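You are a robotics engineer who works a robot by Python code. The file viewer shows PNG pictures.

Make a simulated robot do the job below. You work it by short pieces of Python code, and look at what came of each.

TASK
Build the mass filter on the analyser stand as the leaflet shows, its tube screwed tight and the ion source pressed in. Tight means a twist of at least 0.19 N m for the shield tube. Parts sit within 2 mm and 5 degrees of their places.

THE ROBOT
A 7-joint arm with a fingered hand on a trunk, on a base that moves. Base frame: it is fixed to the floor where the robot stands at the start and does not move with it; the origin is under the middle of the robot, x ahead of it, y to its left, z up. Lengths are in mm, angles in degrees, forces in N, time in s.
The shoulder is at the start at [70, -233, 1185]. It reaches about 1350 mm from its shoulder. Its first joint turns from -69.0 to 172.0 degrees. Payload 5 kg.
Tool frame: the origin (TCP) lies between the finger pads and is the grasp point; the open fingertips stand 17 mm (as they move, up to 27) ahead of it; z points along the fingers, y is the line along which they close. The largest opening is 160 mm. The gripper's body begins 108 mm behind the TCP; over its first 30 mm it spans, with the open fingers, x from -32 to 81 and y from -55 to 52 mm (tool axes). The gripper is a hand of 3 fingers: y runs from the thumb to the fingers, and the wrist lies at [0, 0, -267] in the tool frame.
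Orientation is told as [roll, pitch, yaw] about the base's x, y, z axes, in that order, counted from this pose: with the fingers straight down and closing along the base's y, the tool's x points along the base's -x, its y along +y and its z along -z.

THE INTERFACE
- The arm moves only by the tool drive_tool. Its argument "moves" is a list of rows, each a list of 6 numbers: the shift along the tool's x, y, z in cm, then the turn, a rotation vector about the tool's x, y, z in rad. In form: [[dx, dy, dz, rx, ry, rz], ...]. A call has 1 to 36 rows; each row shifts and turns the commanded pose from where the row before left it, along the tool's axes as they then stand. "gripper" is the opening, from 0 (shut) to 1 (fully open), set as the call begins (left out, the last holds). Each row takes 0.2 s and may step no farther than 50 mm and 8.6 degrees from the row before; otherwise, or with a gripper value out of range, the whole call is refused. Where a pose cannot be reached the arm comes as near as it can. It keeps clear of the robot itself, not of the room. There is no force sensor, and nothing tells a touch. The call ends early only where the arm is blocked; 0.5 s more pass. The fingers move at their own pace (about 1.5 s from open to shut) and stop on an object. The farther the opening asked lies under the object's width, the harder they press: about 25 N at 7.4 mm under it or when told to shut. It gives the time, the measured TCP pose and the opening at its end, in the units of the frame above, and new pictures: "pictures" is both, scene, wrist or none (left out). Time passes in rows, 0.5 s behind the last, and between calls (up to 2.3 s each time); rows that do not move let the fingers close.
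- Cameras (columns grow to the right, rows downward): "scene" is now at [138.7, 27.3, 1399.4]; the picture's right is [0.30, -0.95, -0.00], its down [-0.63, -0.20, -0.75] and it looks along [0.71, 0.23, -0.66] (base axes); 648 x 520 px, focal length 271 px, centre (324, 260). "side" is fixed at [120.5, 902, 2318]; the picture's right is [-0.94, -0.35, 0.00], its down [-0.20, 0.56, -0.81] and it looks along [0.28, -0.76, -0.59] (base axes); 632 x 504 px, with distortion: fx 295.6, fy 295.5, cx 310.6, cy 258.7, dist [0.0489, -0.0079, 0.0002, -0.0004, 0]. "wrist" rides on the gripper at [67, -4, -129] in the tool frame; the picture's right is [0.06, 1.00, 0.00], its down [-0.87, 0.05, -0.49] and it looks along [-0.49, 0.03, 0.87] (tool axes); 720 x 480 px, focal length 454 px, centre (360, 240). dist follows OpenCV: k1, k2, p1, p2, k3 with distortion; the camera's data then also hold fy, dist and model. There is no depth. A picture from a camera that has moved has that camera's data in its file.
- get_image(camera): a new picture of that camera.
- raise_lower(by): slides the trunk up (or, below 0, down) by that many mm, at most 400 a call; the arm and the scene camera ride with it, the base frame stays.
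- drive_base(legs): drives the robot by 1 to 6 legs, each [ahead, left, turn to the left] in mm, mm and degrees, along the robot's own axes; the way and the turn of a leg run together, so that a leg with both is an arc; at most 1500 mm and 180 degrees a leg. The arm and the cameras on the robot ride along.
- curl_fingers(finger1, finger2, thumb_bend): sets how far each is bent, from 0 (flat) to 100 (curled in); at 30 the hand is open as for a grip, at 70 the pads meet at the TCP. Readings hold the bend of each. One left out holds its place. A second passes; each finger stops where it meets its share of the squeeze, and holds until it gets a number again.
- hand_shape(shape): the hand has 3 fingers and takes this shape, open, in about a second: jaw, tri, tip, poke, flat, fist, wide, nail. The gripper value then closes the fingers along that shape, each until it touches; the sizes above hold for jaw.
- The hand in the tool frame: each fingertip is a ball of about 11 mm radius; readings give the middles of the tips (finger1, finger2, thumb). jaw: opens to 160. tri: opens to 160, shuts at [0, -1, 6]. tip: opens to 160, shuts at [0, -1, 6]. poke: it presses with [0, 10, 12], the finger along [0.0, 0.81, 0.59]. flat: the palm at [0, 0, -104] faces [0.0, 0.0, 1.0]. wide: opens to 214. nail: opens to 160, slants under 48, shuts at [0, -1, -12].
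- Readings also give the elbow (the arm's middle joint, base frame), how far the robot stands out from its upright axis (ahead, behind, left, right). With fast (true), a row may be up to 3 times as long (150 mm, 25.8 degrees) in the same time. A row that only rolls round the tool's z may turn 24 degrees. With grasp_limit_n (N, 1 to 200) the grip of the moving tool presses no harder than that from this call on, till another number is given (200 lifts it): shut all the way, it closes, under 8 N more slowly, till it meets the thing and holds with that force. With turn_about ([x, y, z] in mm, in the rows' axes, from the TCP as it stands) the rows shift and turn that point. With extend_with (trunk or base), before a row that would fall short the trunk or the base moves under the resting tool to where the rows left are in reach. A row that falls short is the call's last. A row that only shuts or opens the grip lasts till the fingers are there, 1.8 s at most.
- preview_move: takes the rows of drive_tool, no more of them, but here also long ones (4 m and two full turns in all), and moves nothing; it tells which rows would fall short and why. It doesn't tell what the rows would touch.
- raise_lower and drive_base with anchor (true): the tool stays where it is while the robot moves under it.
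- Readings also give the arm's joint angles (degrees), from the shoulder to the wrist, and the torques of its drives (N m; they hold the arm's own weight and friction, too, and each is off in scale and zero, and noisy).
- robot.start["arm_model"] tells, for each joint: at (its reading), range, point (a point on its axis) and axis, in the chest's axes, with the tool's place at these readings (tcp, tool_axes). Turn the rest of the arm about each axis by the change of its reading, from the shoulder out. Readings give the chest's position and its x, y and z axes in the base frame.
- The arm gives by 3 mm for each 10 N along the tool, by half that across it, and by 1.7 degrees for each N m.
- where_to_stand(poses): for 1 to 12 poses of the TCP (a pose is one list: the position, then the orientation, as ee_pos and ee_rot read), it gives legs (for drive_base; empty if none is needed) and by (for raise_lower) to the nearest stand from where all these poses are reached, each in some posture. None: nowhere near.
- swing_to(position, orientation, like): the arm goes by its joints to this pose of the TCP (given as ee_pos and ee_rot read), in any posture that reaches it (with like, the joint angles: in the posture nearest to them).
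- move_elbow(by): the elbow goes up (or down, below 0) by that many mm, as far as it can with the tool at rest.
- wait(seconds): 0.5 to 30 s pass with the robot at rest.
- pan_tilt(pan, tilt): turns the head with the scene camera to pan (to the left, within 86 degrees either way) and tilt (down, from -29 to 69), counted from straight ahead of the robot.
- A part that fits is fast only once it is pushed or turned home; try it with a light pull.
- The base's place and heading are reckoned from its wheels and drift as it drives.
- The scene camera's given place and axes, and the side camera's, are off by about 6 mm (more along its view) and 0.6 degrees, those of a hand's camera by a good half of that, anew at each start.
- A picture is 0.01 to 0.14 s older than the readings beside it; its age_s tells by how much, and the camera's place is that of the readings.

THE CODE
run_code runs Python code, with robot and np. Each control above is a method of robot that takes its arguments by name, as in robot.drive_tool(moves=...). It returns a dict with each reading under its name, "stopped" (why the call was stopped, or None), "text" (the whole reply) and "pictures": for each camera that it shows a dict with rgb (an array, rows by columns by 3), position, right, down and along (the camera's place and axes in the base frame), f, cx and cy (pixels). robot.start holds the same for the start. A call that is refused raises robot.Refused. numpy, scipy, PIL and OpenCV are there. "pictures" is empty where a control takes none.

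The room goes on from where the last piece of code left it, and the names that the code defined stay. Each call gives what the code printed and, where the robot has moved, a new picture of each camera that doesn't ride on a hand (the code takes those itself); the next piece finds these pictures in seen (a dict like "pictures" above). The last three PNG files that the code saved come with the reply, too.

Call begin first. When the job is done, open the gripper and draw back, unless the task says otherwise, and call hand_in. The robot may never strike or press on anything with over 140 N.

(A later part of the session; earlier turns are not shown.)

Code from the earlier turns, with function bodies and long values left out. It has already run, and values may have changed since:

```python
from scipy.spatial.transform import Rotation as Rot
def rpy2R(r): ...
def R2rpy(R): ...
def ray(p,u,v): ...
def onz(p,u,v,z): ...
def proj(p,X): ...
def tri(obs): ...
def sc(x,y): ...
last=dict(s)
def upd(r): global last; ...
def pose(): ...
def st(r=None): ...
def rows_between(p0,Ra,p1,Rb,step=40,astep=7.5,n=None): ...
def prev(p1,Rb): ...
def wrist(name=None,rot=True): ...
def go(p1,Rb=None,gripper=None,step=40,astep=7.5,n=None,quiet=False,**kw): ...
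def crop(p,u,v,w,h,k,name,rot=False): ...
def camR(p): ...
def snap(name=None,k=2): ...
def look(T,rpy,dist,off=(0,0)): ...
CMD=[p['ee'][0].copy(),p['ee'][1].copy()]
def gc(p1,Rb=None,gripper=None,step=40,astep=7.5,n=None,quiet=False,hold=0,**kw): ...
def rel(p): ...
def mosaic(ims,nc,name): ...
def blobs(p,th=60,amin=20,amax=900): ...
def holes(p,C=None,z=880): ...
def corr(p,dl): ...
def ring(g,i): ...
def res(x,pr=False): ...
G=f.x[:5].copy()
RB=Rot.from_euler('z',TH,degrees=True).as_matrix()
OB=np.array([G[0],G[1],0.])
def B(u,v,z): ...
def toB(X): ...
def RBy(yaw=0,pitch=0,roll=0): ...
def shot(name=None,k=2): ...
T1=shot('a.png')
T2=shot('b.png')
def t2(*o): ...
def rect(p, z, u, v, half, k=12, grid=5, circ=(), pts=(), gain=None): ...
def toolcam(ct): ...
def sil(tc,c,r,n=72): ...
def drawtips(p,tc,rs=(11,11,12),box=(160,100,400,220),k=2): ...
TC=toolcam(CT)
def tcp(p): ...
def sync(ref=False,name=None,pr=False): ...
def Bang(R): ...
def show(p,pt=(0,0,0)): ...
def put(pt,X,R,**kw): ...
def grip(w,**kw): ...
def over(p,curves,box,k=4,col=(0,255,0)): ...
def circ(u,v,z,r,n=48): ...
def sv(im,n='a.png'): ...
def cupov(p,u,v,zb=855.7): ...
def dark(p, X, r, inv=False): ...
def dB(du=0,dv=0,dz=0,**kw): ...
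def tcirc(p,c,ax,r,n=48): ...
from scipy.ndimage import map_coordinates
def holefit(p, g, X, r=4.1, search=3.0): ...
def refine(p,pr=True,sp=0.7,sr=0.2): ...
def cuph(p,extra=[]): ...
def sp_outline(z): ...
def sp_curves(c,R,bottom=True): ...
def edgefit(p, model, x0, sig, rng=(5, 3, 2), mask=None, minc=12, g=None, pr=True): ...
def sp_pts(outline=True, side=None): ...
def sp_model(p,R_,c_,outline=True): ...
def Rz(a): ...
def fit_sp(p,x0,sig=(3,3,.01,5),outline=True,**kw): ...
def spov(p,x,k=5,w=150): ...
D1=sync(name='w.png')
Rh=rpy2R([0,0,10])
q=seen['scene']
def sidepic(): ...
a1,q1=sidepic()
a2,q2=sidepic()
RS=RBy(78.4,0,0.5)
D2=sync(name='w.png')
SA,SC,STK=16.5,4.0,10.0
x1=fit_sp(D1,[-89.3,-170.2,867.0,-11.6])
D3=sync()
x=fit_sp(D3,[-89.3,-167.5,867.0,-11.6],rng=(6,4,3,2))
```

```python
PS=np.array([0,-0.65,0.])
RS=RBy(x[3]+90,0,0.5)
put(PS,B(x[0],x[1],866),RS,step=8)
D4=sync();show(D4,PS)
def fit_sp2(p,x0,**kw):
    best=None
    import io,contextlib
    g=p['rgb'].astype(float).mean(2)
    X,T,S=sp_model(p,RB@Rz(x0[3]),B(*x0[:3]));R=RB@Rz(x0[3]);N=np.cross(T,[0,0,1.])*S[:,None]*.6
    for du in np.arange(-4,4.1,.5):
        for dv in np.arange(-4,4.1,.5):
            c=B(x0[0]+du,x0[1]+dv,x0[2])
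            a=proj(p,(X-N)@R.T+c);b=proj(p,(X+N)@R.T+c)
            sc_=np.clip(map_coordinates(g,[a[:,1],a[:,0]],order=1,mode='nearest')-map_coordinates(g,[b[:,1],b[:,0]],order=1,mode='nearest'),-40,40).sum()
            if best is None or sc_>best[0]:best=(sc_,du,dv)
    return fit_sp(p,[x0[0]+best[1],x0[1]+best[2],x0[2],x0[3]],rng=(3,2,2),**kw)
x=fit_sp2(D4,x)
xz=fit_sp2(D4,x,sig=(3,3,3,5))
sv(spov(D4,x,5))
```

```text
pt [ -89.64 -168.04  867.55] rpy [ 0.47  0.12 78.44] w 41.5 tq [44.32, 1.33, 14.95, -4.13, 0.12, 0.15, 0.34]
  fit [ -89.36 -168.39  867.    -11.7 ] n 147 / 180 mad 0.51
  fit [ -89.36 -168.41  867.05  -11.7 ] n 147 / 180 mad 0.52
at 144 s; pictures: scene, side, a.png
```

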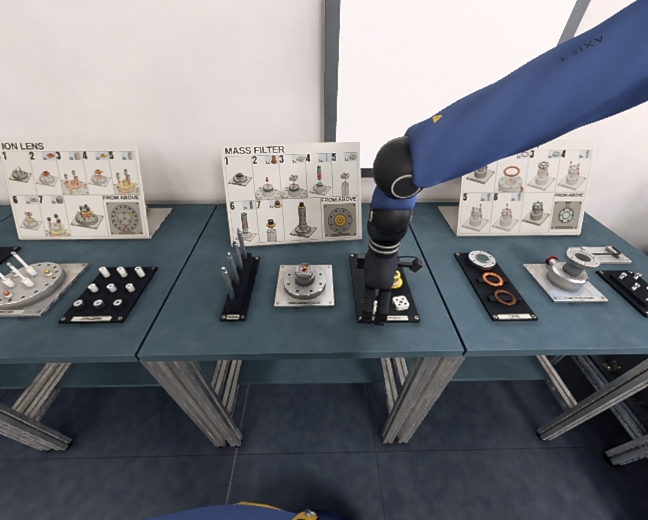

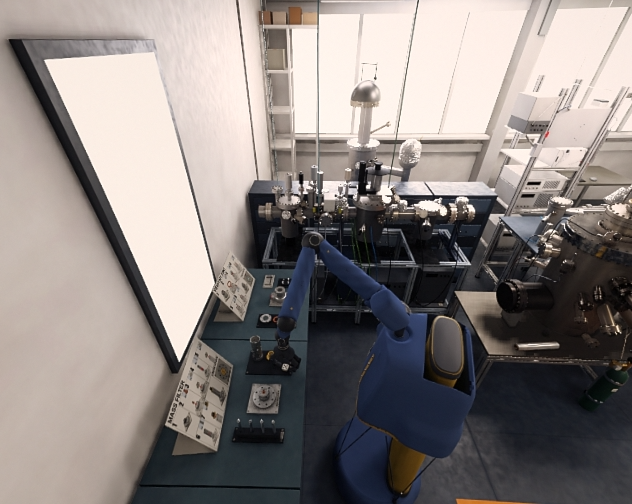

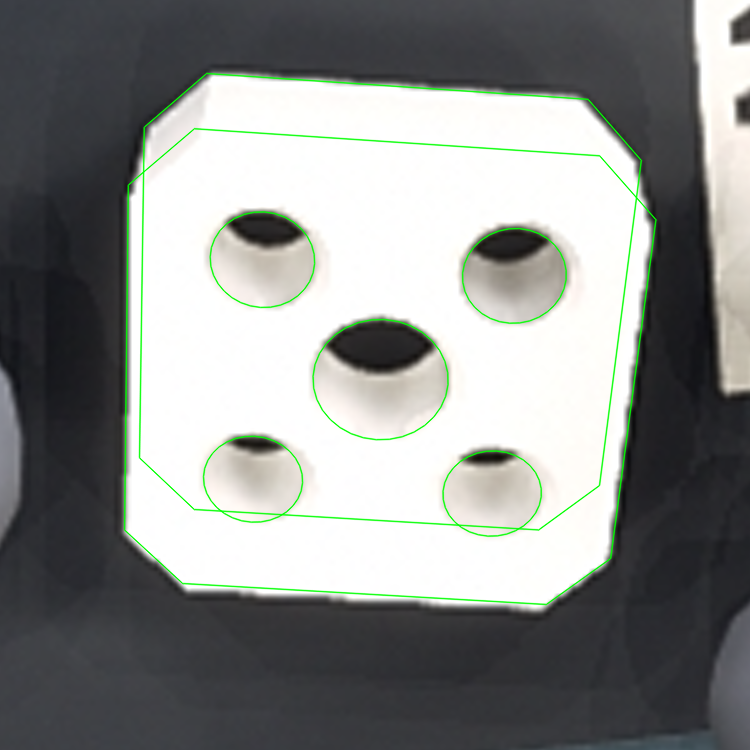

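```python
def intool(p,X):
    P,R=tcp(p);return R.T@(X-P)
def tq(n=3):
    L=[last['joint torques']]
    for i in range(n-1): L.append(upd(robot.wait(seconds=0.5))['joint torques'])
    return np.mean(L,0)
dB(0.28,-0.35,-5.5,step=3)
for i in range(5):
    p=shot();x=fit_sp2(p,x,sig=(3,3,3,5),pr=False)
    print(intool(p,B(*x[:3])),tq(),last['fingertips'])
    if i<4:dB(0,0,-1.2)
D5=p
sv(spov(p,x,4,220))
```

```text
[ 0.11 -0.76 -5.08] [43.78  0.91 14.92 -4.58  0.03  0.06  0.23] [[15.0, 32.8, -12.5], [-14.5, 33.2, -11.4], [-0.3, -34.1, -12.6]]
[-0.37 -1.62 -6.57] [44.11 -0.02 15.27 -4.84  0.11  0.05  0.27] [[15.0, 32.8, -12.5], [-14.5, 33.2, -11.4], [-0.3, -34.1, -12.6]]
[-0.54 -1.82 -7.54] [44.08  1.1  14.45 -4.73  0.11  0.04  0.2 ] [[15.0, 32.8, -12.5], [-14.5, 33.2, -11.4], [-0.3, -34.1, -12.6]]
[-0.55 -1.84 -7.5 ] [43.63  0.39 15.35 -4.74  0.07  0.17  0.3 ] [[15.0, 32.8, -12.5], [-14.5, 33.2, -11.4], [-0.3, -34.1, -12.6]]
[ 0.18 -2.28 -9.33] [43.56  0.43 15.01 -4.45  0.03  0.17  0.26] [[15.0, 32.8, -12.5], [-14.5, 33.2, -11.4], [-0.3, -34.1, -12.6]]
at 152 s; pictures: scene, side, a.png
```

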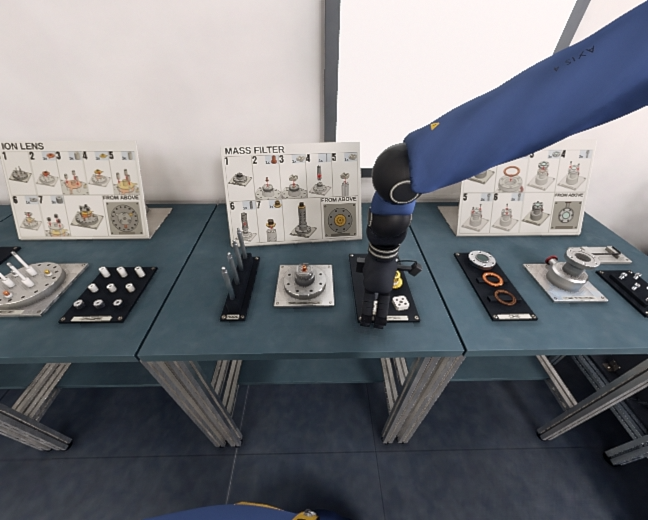

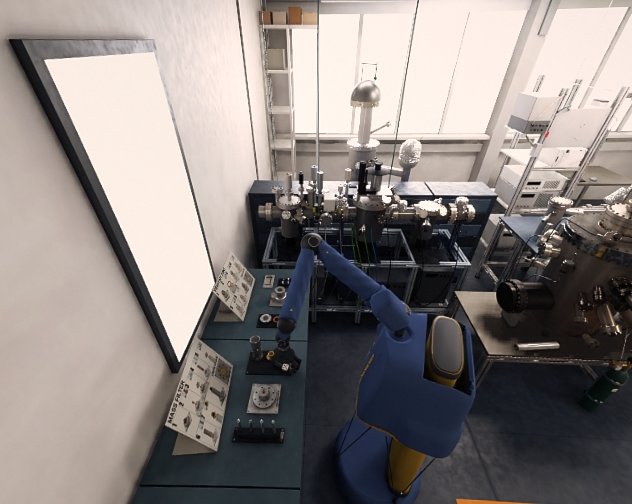

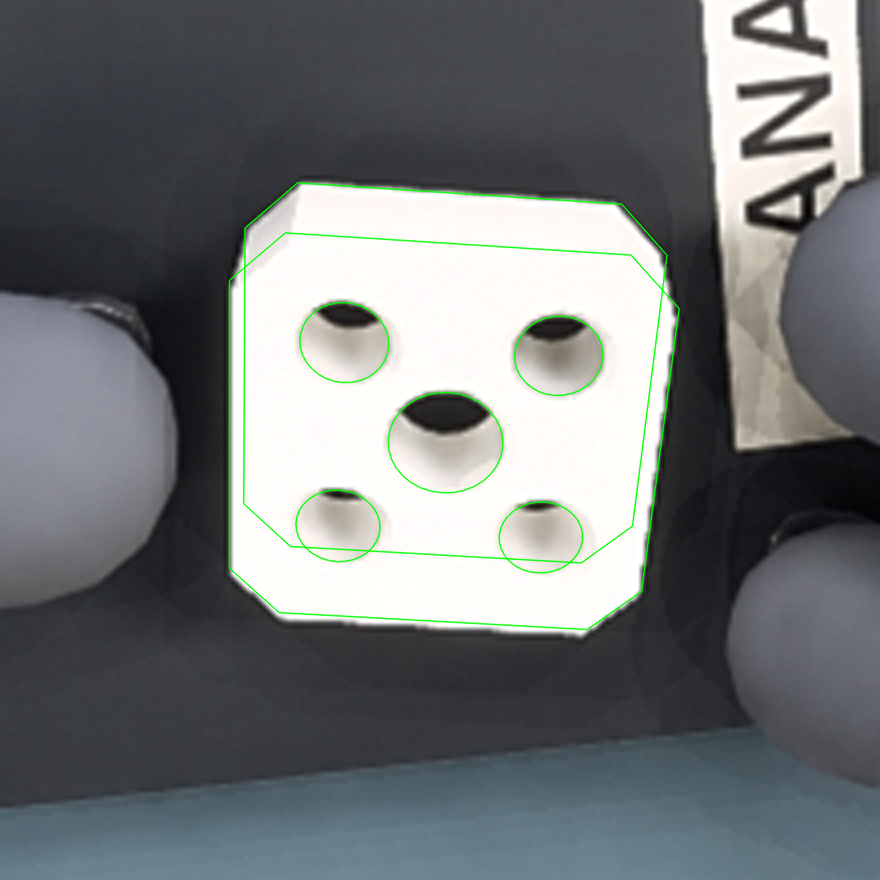

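```python
def dT(dx=0,dy=0,dz=0,**kw):
    kw.setdefault('quiet',True)
    return gc(CMD[0]+CMD[1]@np.array([dx,dy,dz],float),CMD[1],**kw)
dT(0,-1.5,0.7)
p=shot();x=fit_sp2(p,x,sig=(3,3,3,5),pr=False);print(intool(p,B(*x[:3])),tq(),last['fingertips'])
grip(0,grasp_limit_n=8)
upd(robot.wait(seconds=1.0));print(last['width'],last['fingertips'])
p=shot();x=fit_sp2(p,x,sig=(3,3,3,5));print(intool(p,B(*x[:3])),tq())
D6=p
sv(spov(p,x,4,220))
```

```text
[ -0.63  -0.37 -10.19] [43.58  0.09 14.71 -4.56  0.06  0.24  0.31] [[15.0, 32.8, -12.5], [-15.0, 31.7, -12.4], [-0.3, -34.1, -12.6]]
  grip 31.4 [68.0, 68.0, 54.0] [[15.2, 25.2, -11.7], [-15.0, 24.9, -12.1], [0.1, -27.2, -13.0]] None
27.0 [[14.2, 23.7, -12.1], [-15.0, 23.7, -12.1], [-0.6, -25.5, -12.8]]
  fit [ -88.32 -169.59  867.19  -11.49] n 130 / 180 mad 0.63
[ -0.5   -1.   -10.86] [43.68  0.53 15.28 -4.87  0.06  0.08  0.23]
at 156 s; pictures: scene, side, a.png
```

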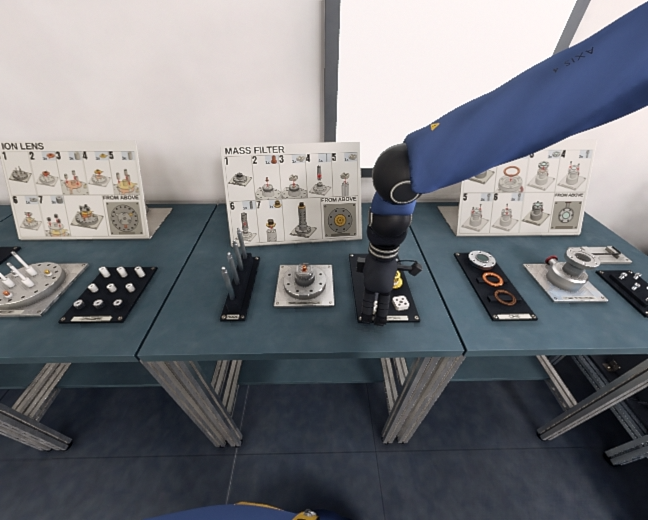

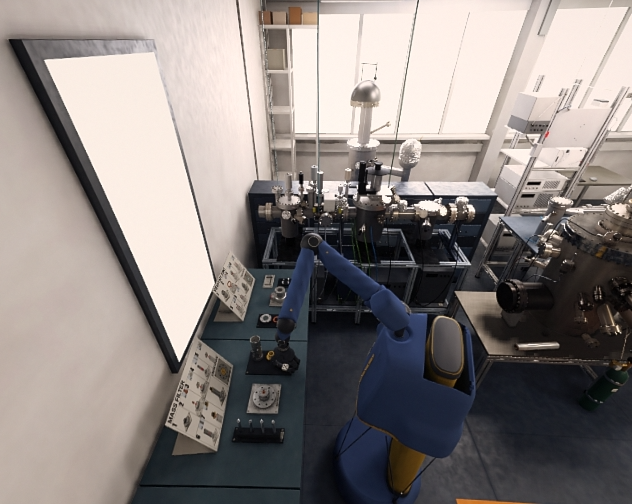

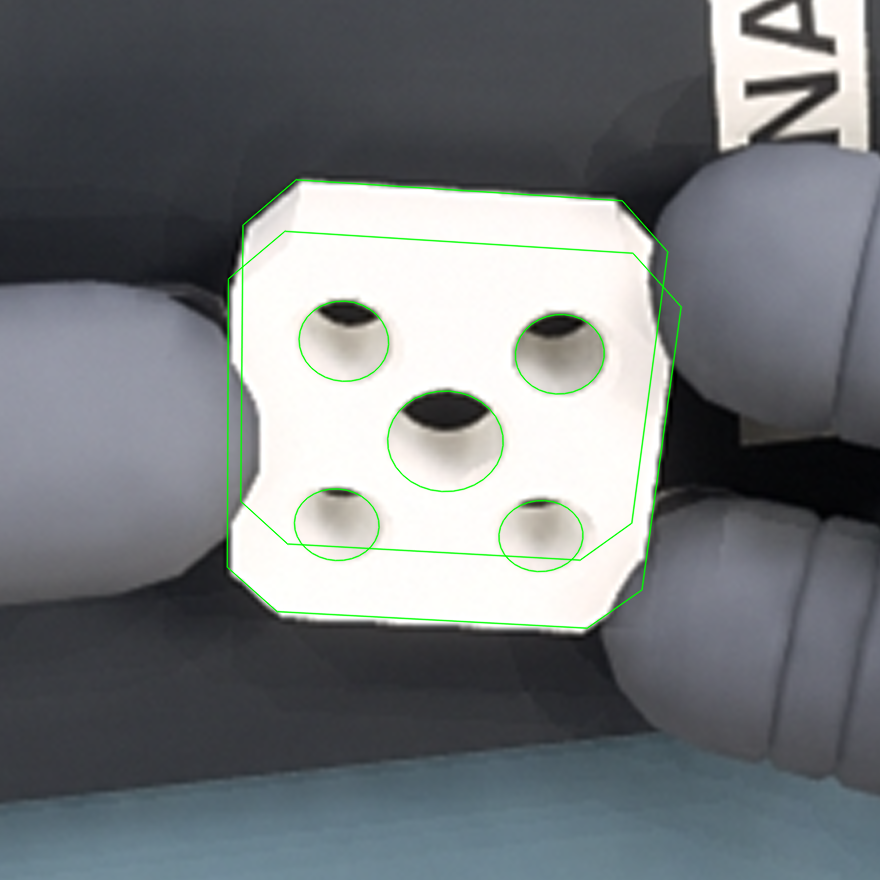

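```python
P,R=tcp(D6);SPc=intool(D6,B(*x[:3]));SPR=R.T@RB@Rz(x[3])
def fit_held(p,c0,R0_,sig=(1.5,1.5,1.5,3,3,3),pr=True,outline=True,**kw):
    # spacer pose in the tool frame
    q=dict(p);q.update(TC)
    X,T,S=sp_model(q,R0_,c0,outline)
    def model(y):
        R=Rot.from_rotvec(np.radians(y[3:])).as_matrix()@R0_;return X@R.T+y[:3],T@R.T,S
    y=edgefit(q,model,np.r_[c0,0,0,0],sig,pr=pr,**kw)
    return y[:3],Rot.from_rotvec(np.radians(y[3:])).as_matrix()@R0_
def heldov(p,c,R_,extra=[],k=4,box=(250,160,220,190)):
    P,R=tcp(p);return over(p,sp_curves(P+R@c,R@R_)+extra,box,k)
dB(0,0,8,step=4);dB(0,0,30,step=8)
D7=shot();print(last['width'],last['fingertips'])
c1,R1=fit_held(D7,SPc,SPR)
sv(heldov(D7,c1,R1))
```

```text
26.9 [[14.4, 23.8, -11.9], [-14.9, 23.4, -12.8], [-0.6, -25.5, -12.8]]
  fit [ -0.75  -1.11 -10.3   -0.09  -2.42  -0.01] n 155 / 180 mad 0.56
at 158 s; pictures: scene, side, a.png
```

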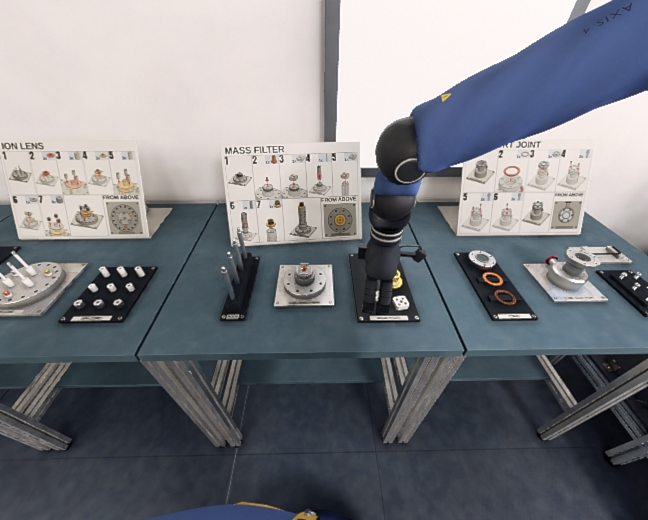

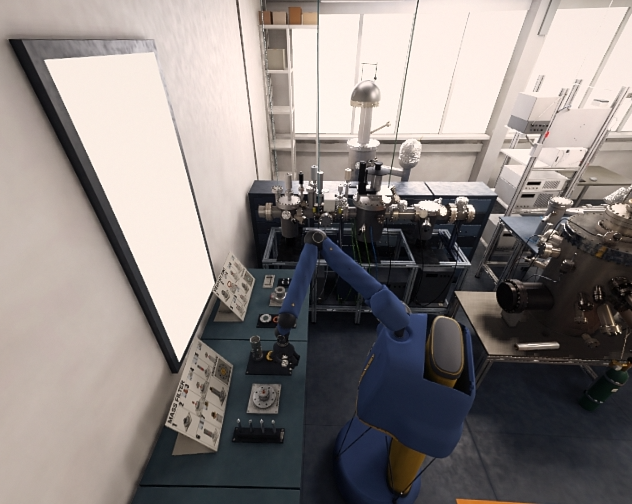

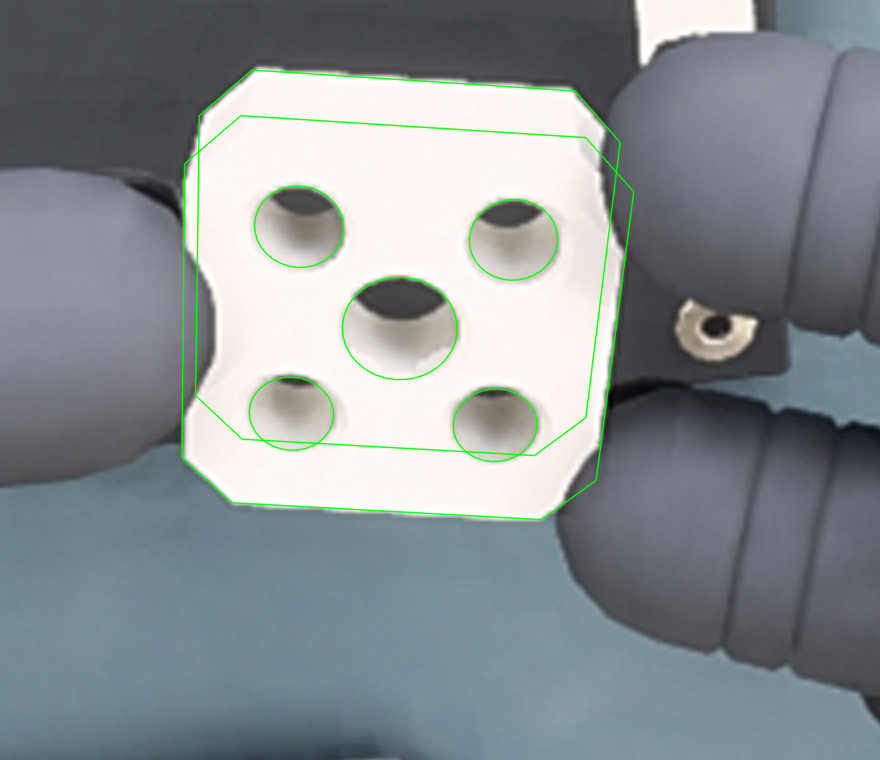

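```python
print('bias check');fit_held(D6,SPc,SPR)
c1,R1=fit_held(D7,SPc,SPR,sig=(1.5,1.5,.5,.5,.5,3))
def sp_world(p,c,R_):
    P,R=tcp(p);Rw=RB.T@R@R_;e=Rot.from_matrix(Rw).as_euler('xyz',degrees=True)
    return toB(P+R@(c+R_@np.array([0,0,-STK]))),e
def sp_put(c,R_,u,v,z,yaw=0,**kw):
    R=RB@Rz(yaw)@R_.T
    return put(c+R_@np.array([0,0,-STK]),B(u,v,z),R,**kw)
sp_put(c1,R1,-60,-120,945,-5)
sp_put(c1,R1,0,0,935)
D8=sync(True,'w.png',True)
c1,R1=fit_held(D8,c1,R1,sig=(1.5,1.5,.5,.5,.5,3));print(sp_world(D8,c1,R1))
sv(heldov(D8,c1,R1,[circ(0,0,921,4),sp_outline(913)@RB.T+OB],box=(250,130,220,200)))
```

```text
bias check
  fit [ -0.77  -0.95 -10.33   0.8   -2.01   0.26] n 131 / 180 mad 0.51
  fit [ -0.7   -1.11 -10.41   0.01  -2.25   0.02] n 156 / 180 mad 0.58
  holes [0 5 6 7] r 3.97 corr [ 0.1   0.08  0.15 -0.07  0.07 -0.03] res 0.03
  fit [ -0.48  -1.2  -10.79   0.23  -0.34  -0.02] n 162 / 180 mad 0.54
(array([ -0.15,   0.26, 935.47]), array([ 0.79, -0.25,  0.05]))
at 162 s; pictures: scene, side, w.png, a.png
```

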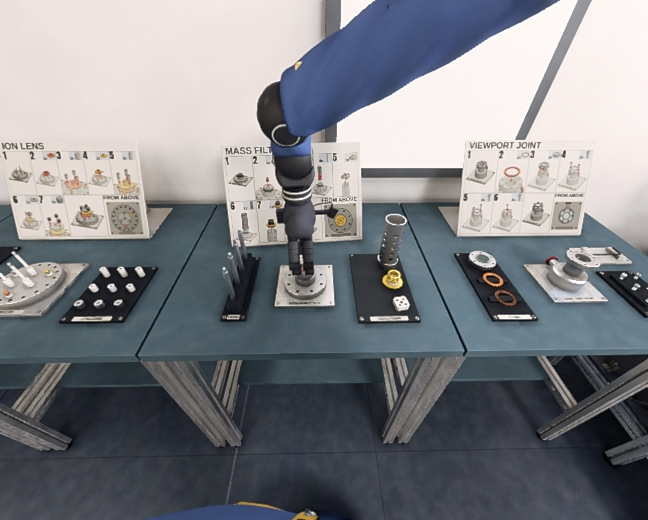

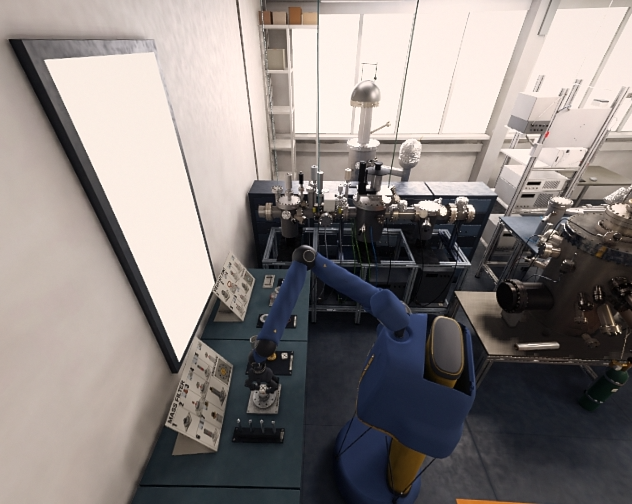

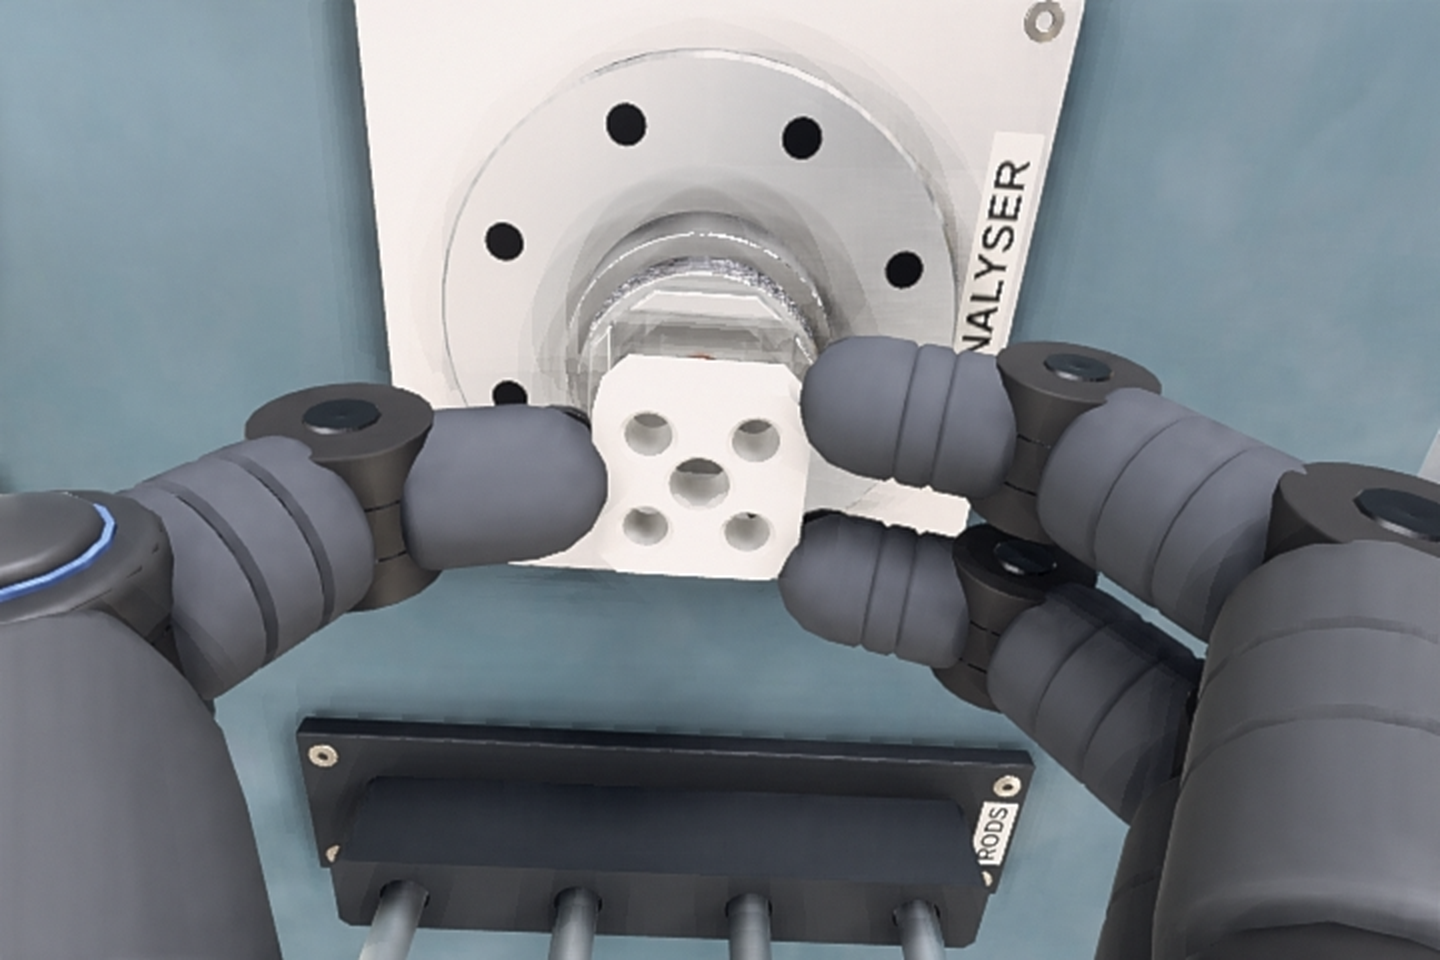

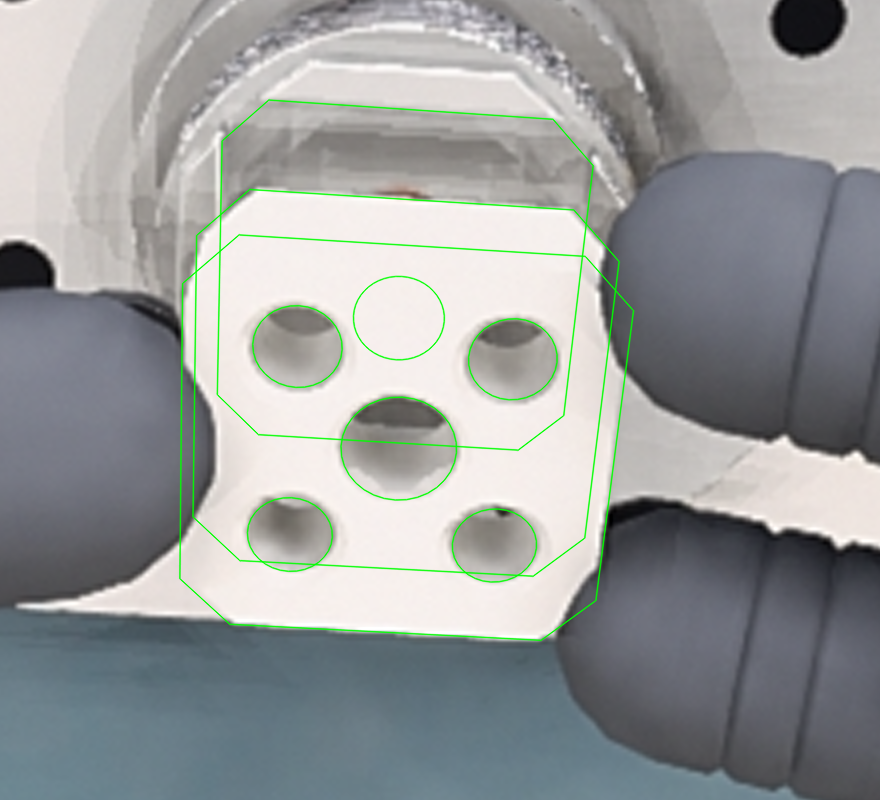

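```python
def sp_model2(p,R_,c_,dm):
    a,ch,tk,pt,r0,r1=dm
    X=[];T=[];S=[]
    cam=R_.T@(p['position']-c_)
    t=np.linspace(0,2*np.pi,24,endpoint=False)
    for x_,y_,r,r_ in [(0,0,r0,4.4),(1,1,r1,3.3),(1,-1,r1,3.3),(-1,1,r1,3.3),(-1,-1,r1,3.3)]:
        dv=np.array([8*x_,8*y_])-cam[:2];sh=-dv/cam[2]*10
        for tt in t:
            e=np.array([np.cos(tt),np.sin(tt)])
            X.append([x_*pt+r*e[0],y_*pt+r*e[1],0]);T.append([-e[1],e[0],0]);S.append(-1)
            if np.linalg.norm(e*r_+sh)<r_-.7:
                X.append([x_*pt+r*e[0],y_*pt+r*e[1],-tk]);T.append([-e[1],e[0],0]);S.append(-1)
    c=a-ch;o=np.array([[a,-c,0],[a,c,0],[c,a,0],[-c,a,0],[-a,c,0],[-a,-c,0],[-c,-a,0],[c,-a,0]]);o0=sp_outline(0)
    for i in range(8):
        A,Bq=o[i],o[(i+1)%8];d=Bq-A;n=np.array([d[1],-d[0],0])
        z=-tk if n@(cam-o0[i])>0 else 0
        for s_ in np.linspace(.15,.85,12 if i%2==0 else 3): X.append(A+d*s_+[0,0,z]);T.append(d/np.linalg.norm(d));S.append(1)
    return np.array(X,float),np.array(T,float),np.array(S)
for nm,pp,x0 in [('D1',D1,[-89.1,-169.5,867,-11.5]),('D3',D3,[-88.2,-167.3,867,-11.7]),('D4',D4,[-89.4,-168.4,867,-11.7]),('D5',D5,[-89,-169,867,-11.7]),('T2',T2,[-89.3,-170.7,867,-11.6]),('T2b',T2,[-77.1,-242.4,867,10.8]),('T1',T1,[-89.3,-170.7,867,-11.6])]:
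    x0=fit_sp2(pp,x0,pr=False);R_=RB@Rz(x0[3]);c_=B(*x0[:3])
    def model(y):
        X,T,S=sp_model2(pp,R_,c_,y[4:]);R=RB@Rz(y[3]);return X@R.T+B(*y[:3]),T@R.T,S
    print(nm,end='');edgefit(pp,model,np.r_[x0,16.5,4,10,8,4.4,3.3],[2,2,.001,2,1,1,2,1,.5,.5],rng=(2,1.5,1.5))
```

```text
D1  fit [ -89.05 -169.37  867.    -11.53   16.53    4.15   10.69    8.04    4.58    3.49] n 195 / 209 mad 0.14
D3  fit [ -88.21 -167.18  867.    -11.61   16.53    4.19   10.56    8.01    4.62    3.54] n 193 / 202 mad 0.17
D4  fit [ -89.29 -168.2   867.    -11.53   16.45    4.13   10.61    8.02    4.63    3.56] n 168 / 198 mad 0.23
D5  fit [ -88.49 -167.11  867.    -11.55   16.49    4.1    10.8     8.      4.7     3.61] n 153 / 193 mad 0.35
T2  fit [ -89.8  -169.99  867.    -11.5    16.43    4.11   10.49    8.01    4.47    3.34] n 206 / 216 mad 0.14
T2b  fit [ -77.28 -242.37  867.     10.54   16.4     4.1     9.98    8.      4.41    3.31] n 200 / 215 mad 0.13
T1  fit [ -88.62 -170.31  867.    -11.57   16.59    4.4    10.3     7.96    4.41    3.38] n 188 / 207 mad 0.13
at 162 s; pictures: none, as the robot has not moved
```

```python
DM=[16.48,4.13,10.6,8.0,4.63,3.55]
def fit_held(p,c0,R0_,sig=(1.5,1.5,1.5,3,3,3),pr=True,**kw):
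    q=dict(p);q.update(TC)
    X,T,S=sp_model2(q,R0_,c0,DM)
    def model(y):
        R=Rot.from_rotvec(np.radians(y[3:])).as_matrix()@R0_;return X@R.T+y[:3],T@R.T,S
    kw.setdefault('rng',(3,2,1.5))
    y=edgefit(q,model,np.r_[c0,0,0,0],sig,pr=pr,**kw)
    return y[:3],Rot.from_rotvec(np.radians(y[3:])).as_matrix()@R0_
for pp in (D6,D7,D8): c1,R1=fit_held(pp,SPc,SPR)
print(sp_world(D8,c1,R1))
```

```text
fit [ -0.88  -0.98 -10.47   0.79  -1.01   0.15] n 143 / 193 mad 0.26
  fit [ -0.97  -1.15 -10.25  -0.25  -1.62  -0.13] n 168 / 193 mad 0.22
  fit [ -0.98  -1.19 -10.1   -0.25  -2.02  -0.17] n 167 / 193 mad 0.24
(array([ -0.25,   0.63, 934.76]), array([0.23, 0.23, 0.22]))
at 162 s; pictures: none, as the robot has not moved
```

```python
c1=np.array([-0.8,-1.17,-10.3]);R1=Rot.from_rotvec(np.radians([-0.25,-1.2,-0.15])).as_matrix()@SPR
def sp_step(z,gain=0.8,step=3):
    global p
    e,a=sp_world(p,c1,R1)
    dB(-e[0]*gain,-e[1]*gain,z-e[2],step=step)
    p=sync(True,None,False);c,R_=fit_held(p,c1,R1,pr=False)
    print(p['nh'],sp_world(p,c1,R1),'in hand',c-c1,np.degrees(Rot.from_matrix(R_@R1.T).as_rotvec()),last['joint torques'][:4])
p=D8
sp_step(926);sp_step(923.5)
sv(heldov(p,c1,R1,[circ(0,0,921,4),sp_outline(913)@RB.T+OB],box=(250,130,220,200)))
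```

```text
5 (array([ -0.15,  -1.81, 926.16]), array([0.73, 0.28, 0.31])) in hand [-0.19  0.03  0.56] [ 0.55  1.71 -0.15] [44.05, 10.12, 13.8, -9.18]
4 (array([ -0.57,   0.68, 924.05]), array([-0.61,  0.29,  0.21])) in hand [-0.24  0.02  0.69] [ 0.48  1.72 -0.21] [44.3, 9.95, 15.01, -8.75]
at 163 s; pictures: scene, side, a.png
```

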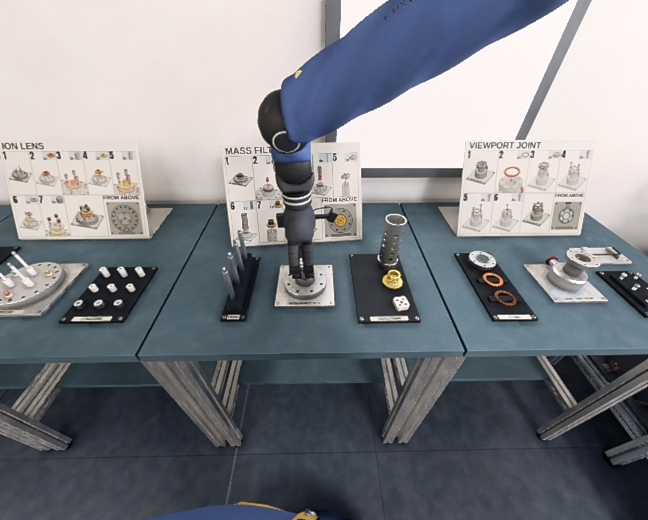

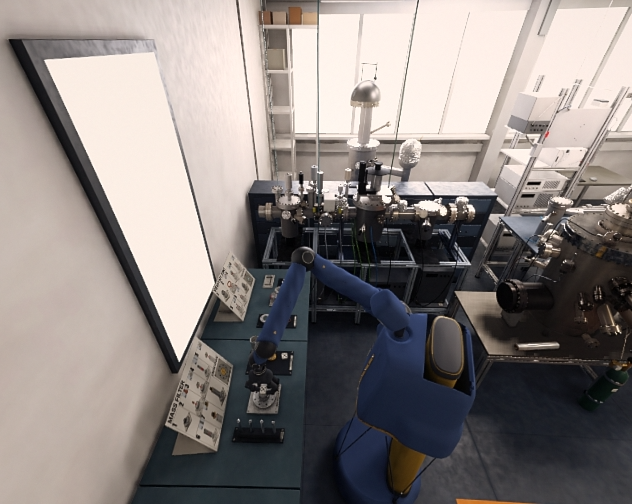

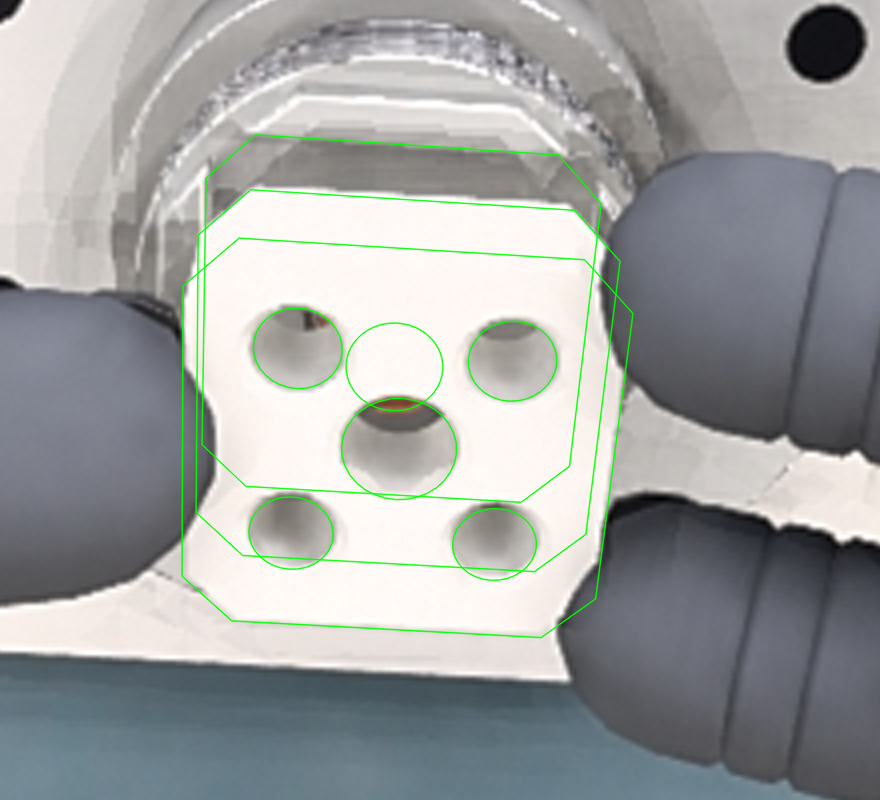

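```python
print(last['ee_rot'])
sp_step(921.8,0.6,step=1.2);print(last['ee_rot']);i1=heldov(p,c1,R1,[circ(0,0,921,4)],box=(270,160,180,170))
sp_step(918.5,0.5,step=1.2);print(last['ee_rot'],last['fingertips']);i2=heldov(p,c1,R1,[circ(0,0,921,4)],box=(270,160,180,170))
mosaic([i1,i2],2,'a.png')
```

```text
[0.5, 2.1, 108.9]
4 (array([ -0.04,   0.04, 921.45]), array([-0.67,  0.29,  0.21])) in hand [-0.24 -0.05  0.6 ] [0.21 0.75 0.06] [43.13, 10.37, 15.06, -7.81]
[0.4, 2.0, 108.9]
4 (array([  0.03,  -0.36, 918.58]), array([-0.69,  0.33,  0.23])) in hand [-0.29 -0.07  0.66] [ 0.02  0.42 -0.02] [43.45, 10.56, 14.28, -8.08]
[0.4, 2.0, 108.9] [[14.4, 23.8, -11.9], [-15.2, 22.7, -12.2], [-0.6, -25.5, -12.8]]
at 165 s; pictures: scene, side, a.png
```

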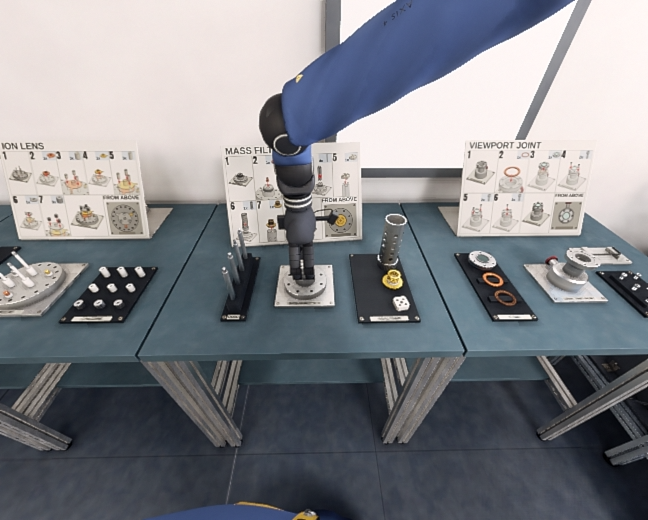

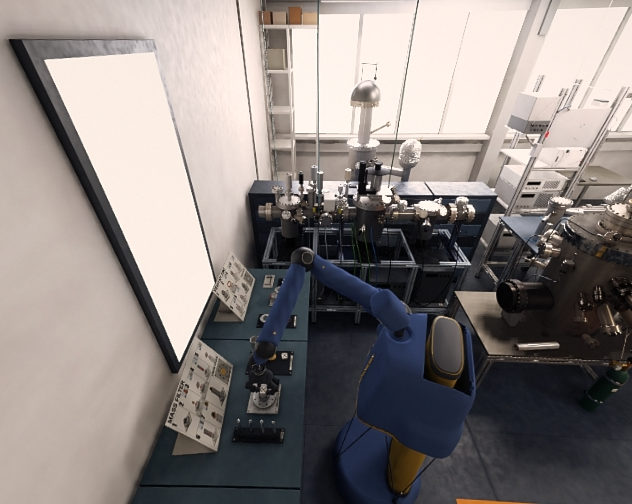

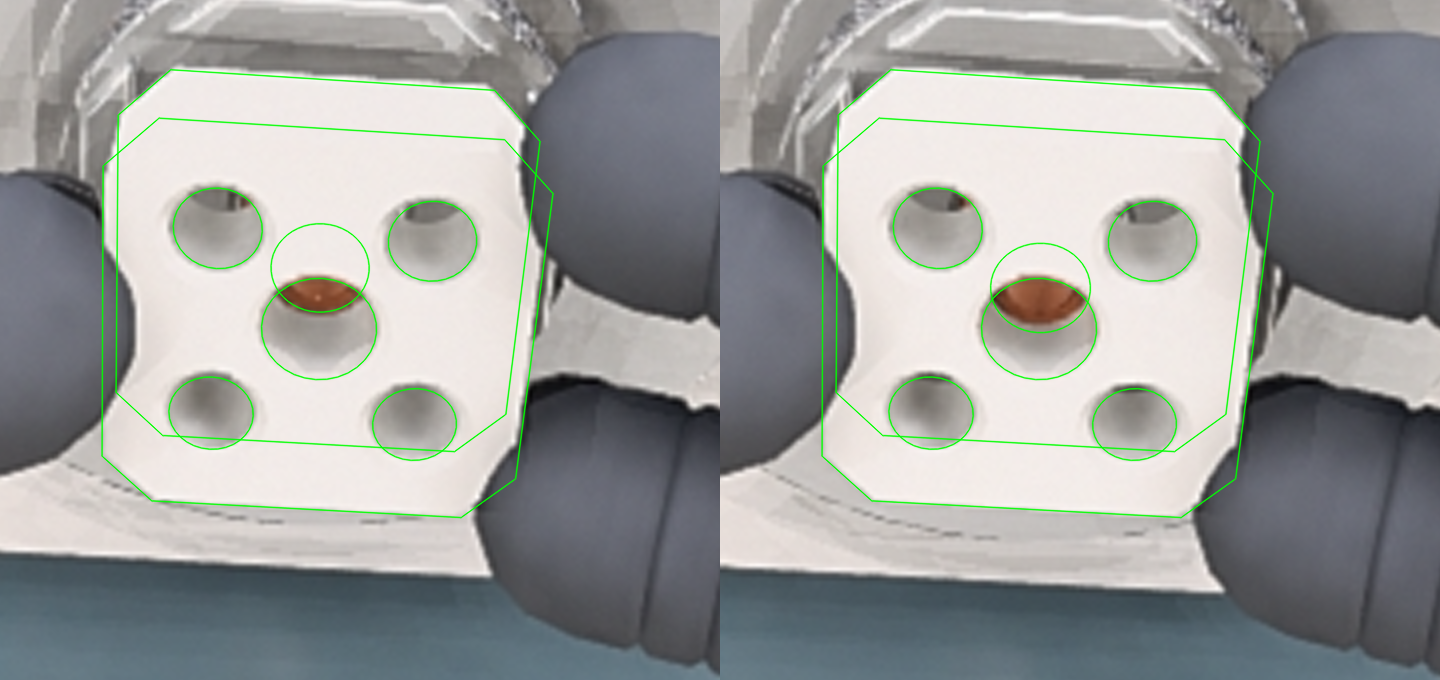

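```python
ims=[]
for z in (915,913,911.8):
    sp_step(z,0.5,step=1.2);print(last['fingertips']);ims.append(heldov(p,c1,R1,[circ(0,0,921,4)],box=(270,160,180,170),k=3))
mosaic(ims,3,'a.png')
```

```text
4 (array([  0.42,  -1.  , 915.38]), array([-0.47,  0.26,  0.23])) in hand [-0.31 -0.07  0.66] [0.12 0.35 0.02] [44.04, 10.93, 13.87, -7.59]
[[14.4, 23.8, -11.9], [-15.2, 22.7, -12.2], [-0.6, -25.5, -12.8]]
4 (array([ -0.02,   0.29, 913.12]), array([-0.75,  0.24,  0.2 ])) in hand [-0.27 -0.13  0.58] [-0.27 -0.29  0.13] [43.14, 8.92, 14.64, -7.02]
[[14.4, 23.8, -11.9], [-15.2, 22.7, -12.2], [-0.6, -25.5, -12.8]]
4 (array([ -0.2 ,  -0.29, 913.04]), array([-0.46,  0.18,  0.21])) in hand [-0.24 -0.15  0.42] [-0.08 -0.64  0.19] [41.61, 9.42, 13.93, -6.55]
[[14.4, 23.8, -11.9], [-15.2, 22.7, -12.2], [-0.6, -25.5, -12.8]]
at 168 s; pictures: scene, side, a.png
```

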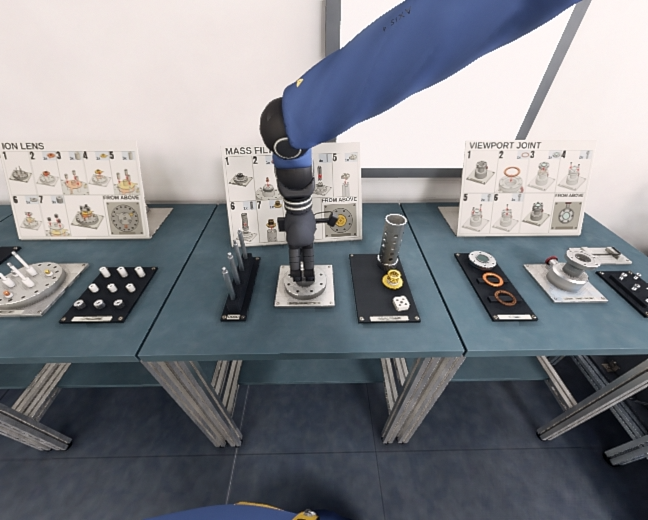

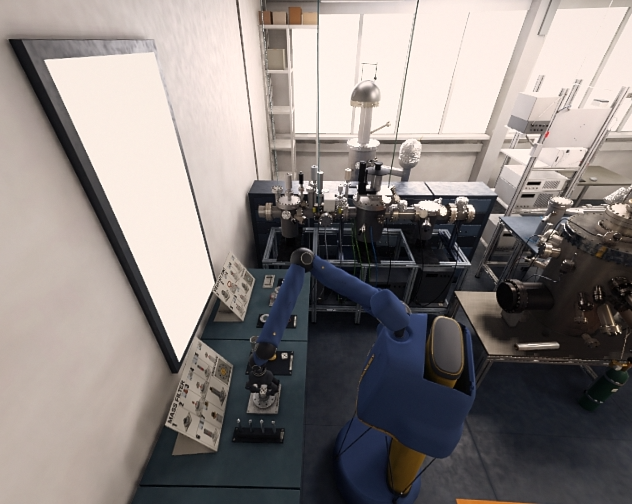

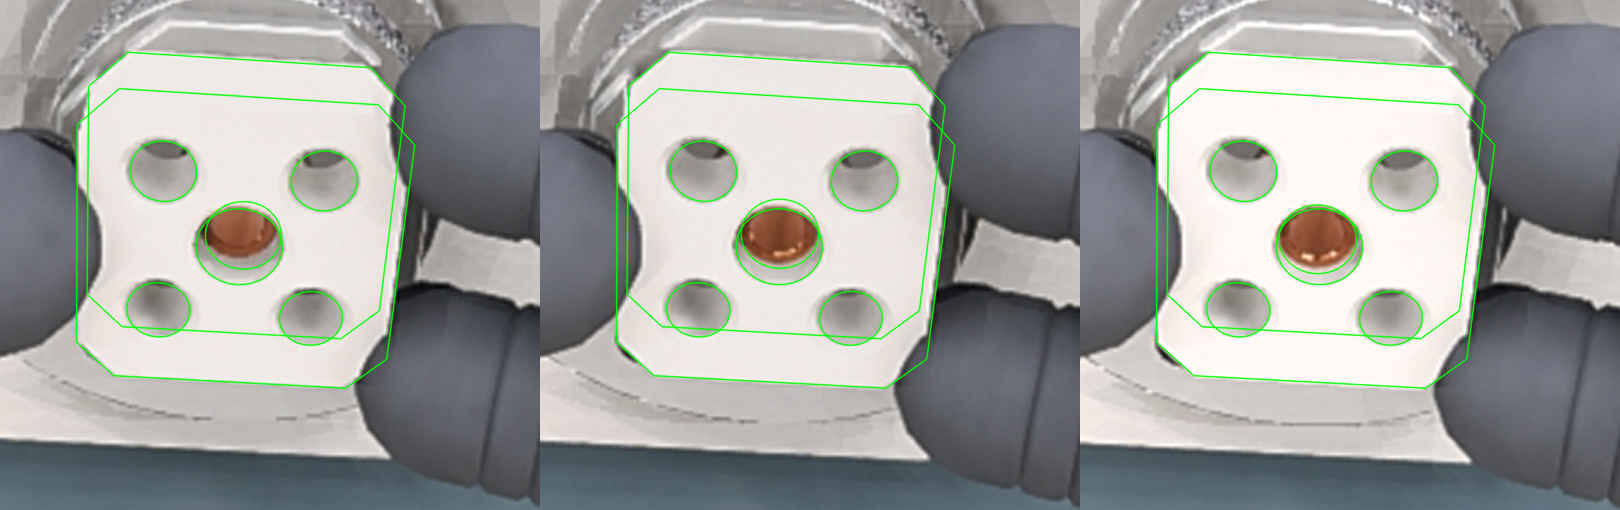

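```python
grip(42)
dB(0,0,25,step=6)
D9=sync(True,None,True)
def fit_w(p,x0,sig=(1.5,1.5,2,3,3,3),rng=(4,2,1.5)):
    X,T,S=sp_model2(p,RB@Rz(x0[5]),B(*x0[:3]),DM)
    def model(y):
        R=RB@Rot.from_euler('xyz',y[3:],degrees=True).as_matrix();return X@R.T+B(*y[:3]),T@R.T,S
    return edgefit(p,model,x0,sig,rng=rng)
y=fit_w(D9,[0,0,919,0,0,0])
i1=spov(D9,[0,0,919,0],5)
gc(B(0,-15,965),RBy(90,-25),quiet=True)
D10=sync(True,None,True)
y=fit_w(D10,[0,0,919,0,0,0])
mosaic([i1,spov(D10,[0,0,919,0],5)],2,'a.png')
```

```text
grip 41.5 [64.0, 64.0, 50.0] [[15.5, 31.4, -12.1], [-15.1, 31.8, -12.2], [0.9, -32.7, -13.3]] None
  holes [0 2 5 6 7] r 3.91 corr [-0.25  1.14 -0.15  0.11  0.16 -0.1 ] res 0.37
  fit [ -0.2    1.38 917.79   1.36   0.24  -0.14] n 200 / 207 mad 0.22
  holes [0 1 4 5] r 3.92 corr [-0.23 -0.29  0.11 -0.06  0.11  0.06] res 0.06
  fit [ -0.32   2.27 918.46   2.09  -0.37  -0.58] n 157 / 180 mad 0.27
at 172 s; pictures: scene, side, a.png
```

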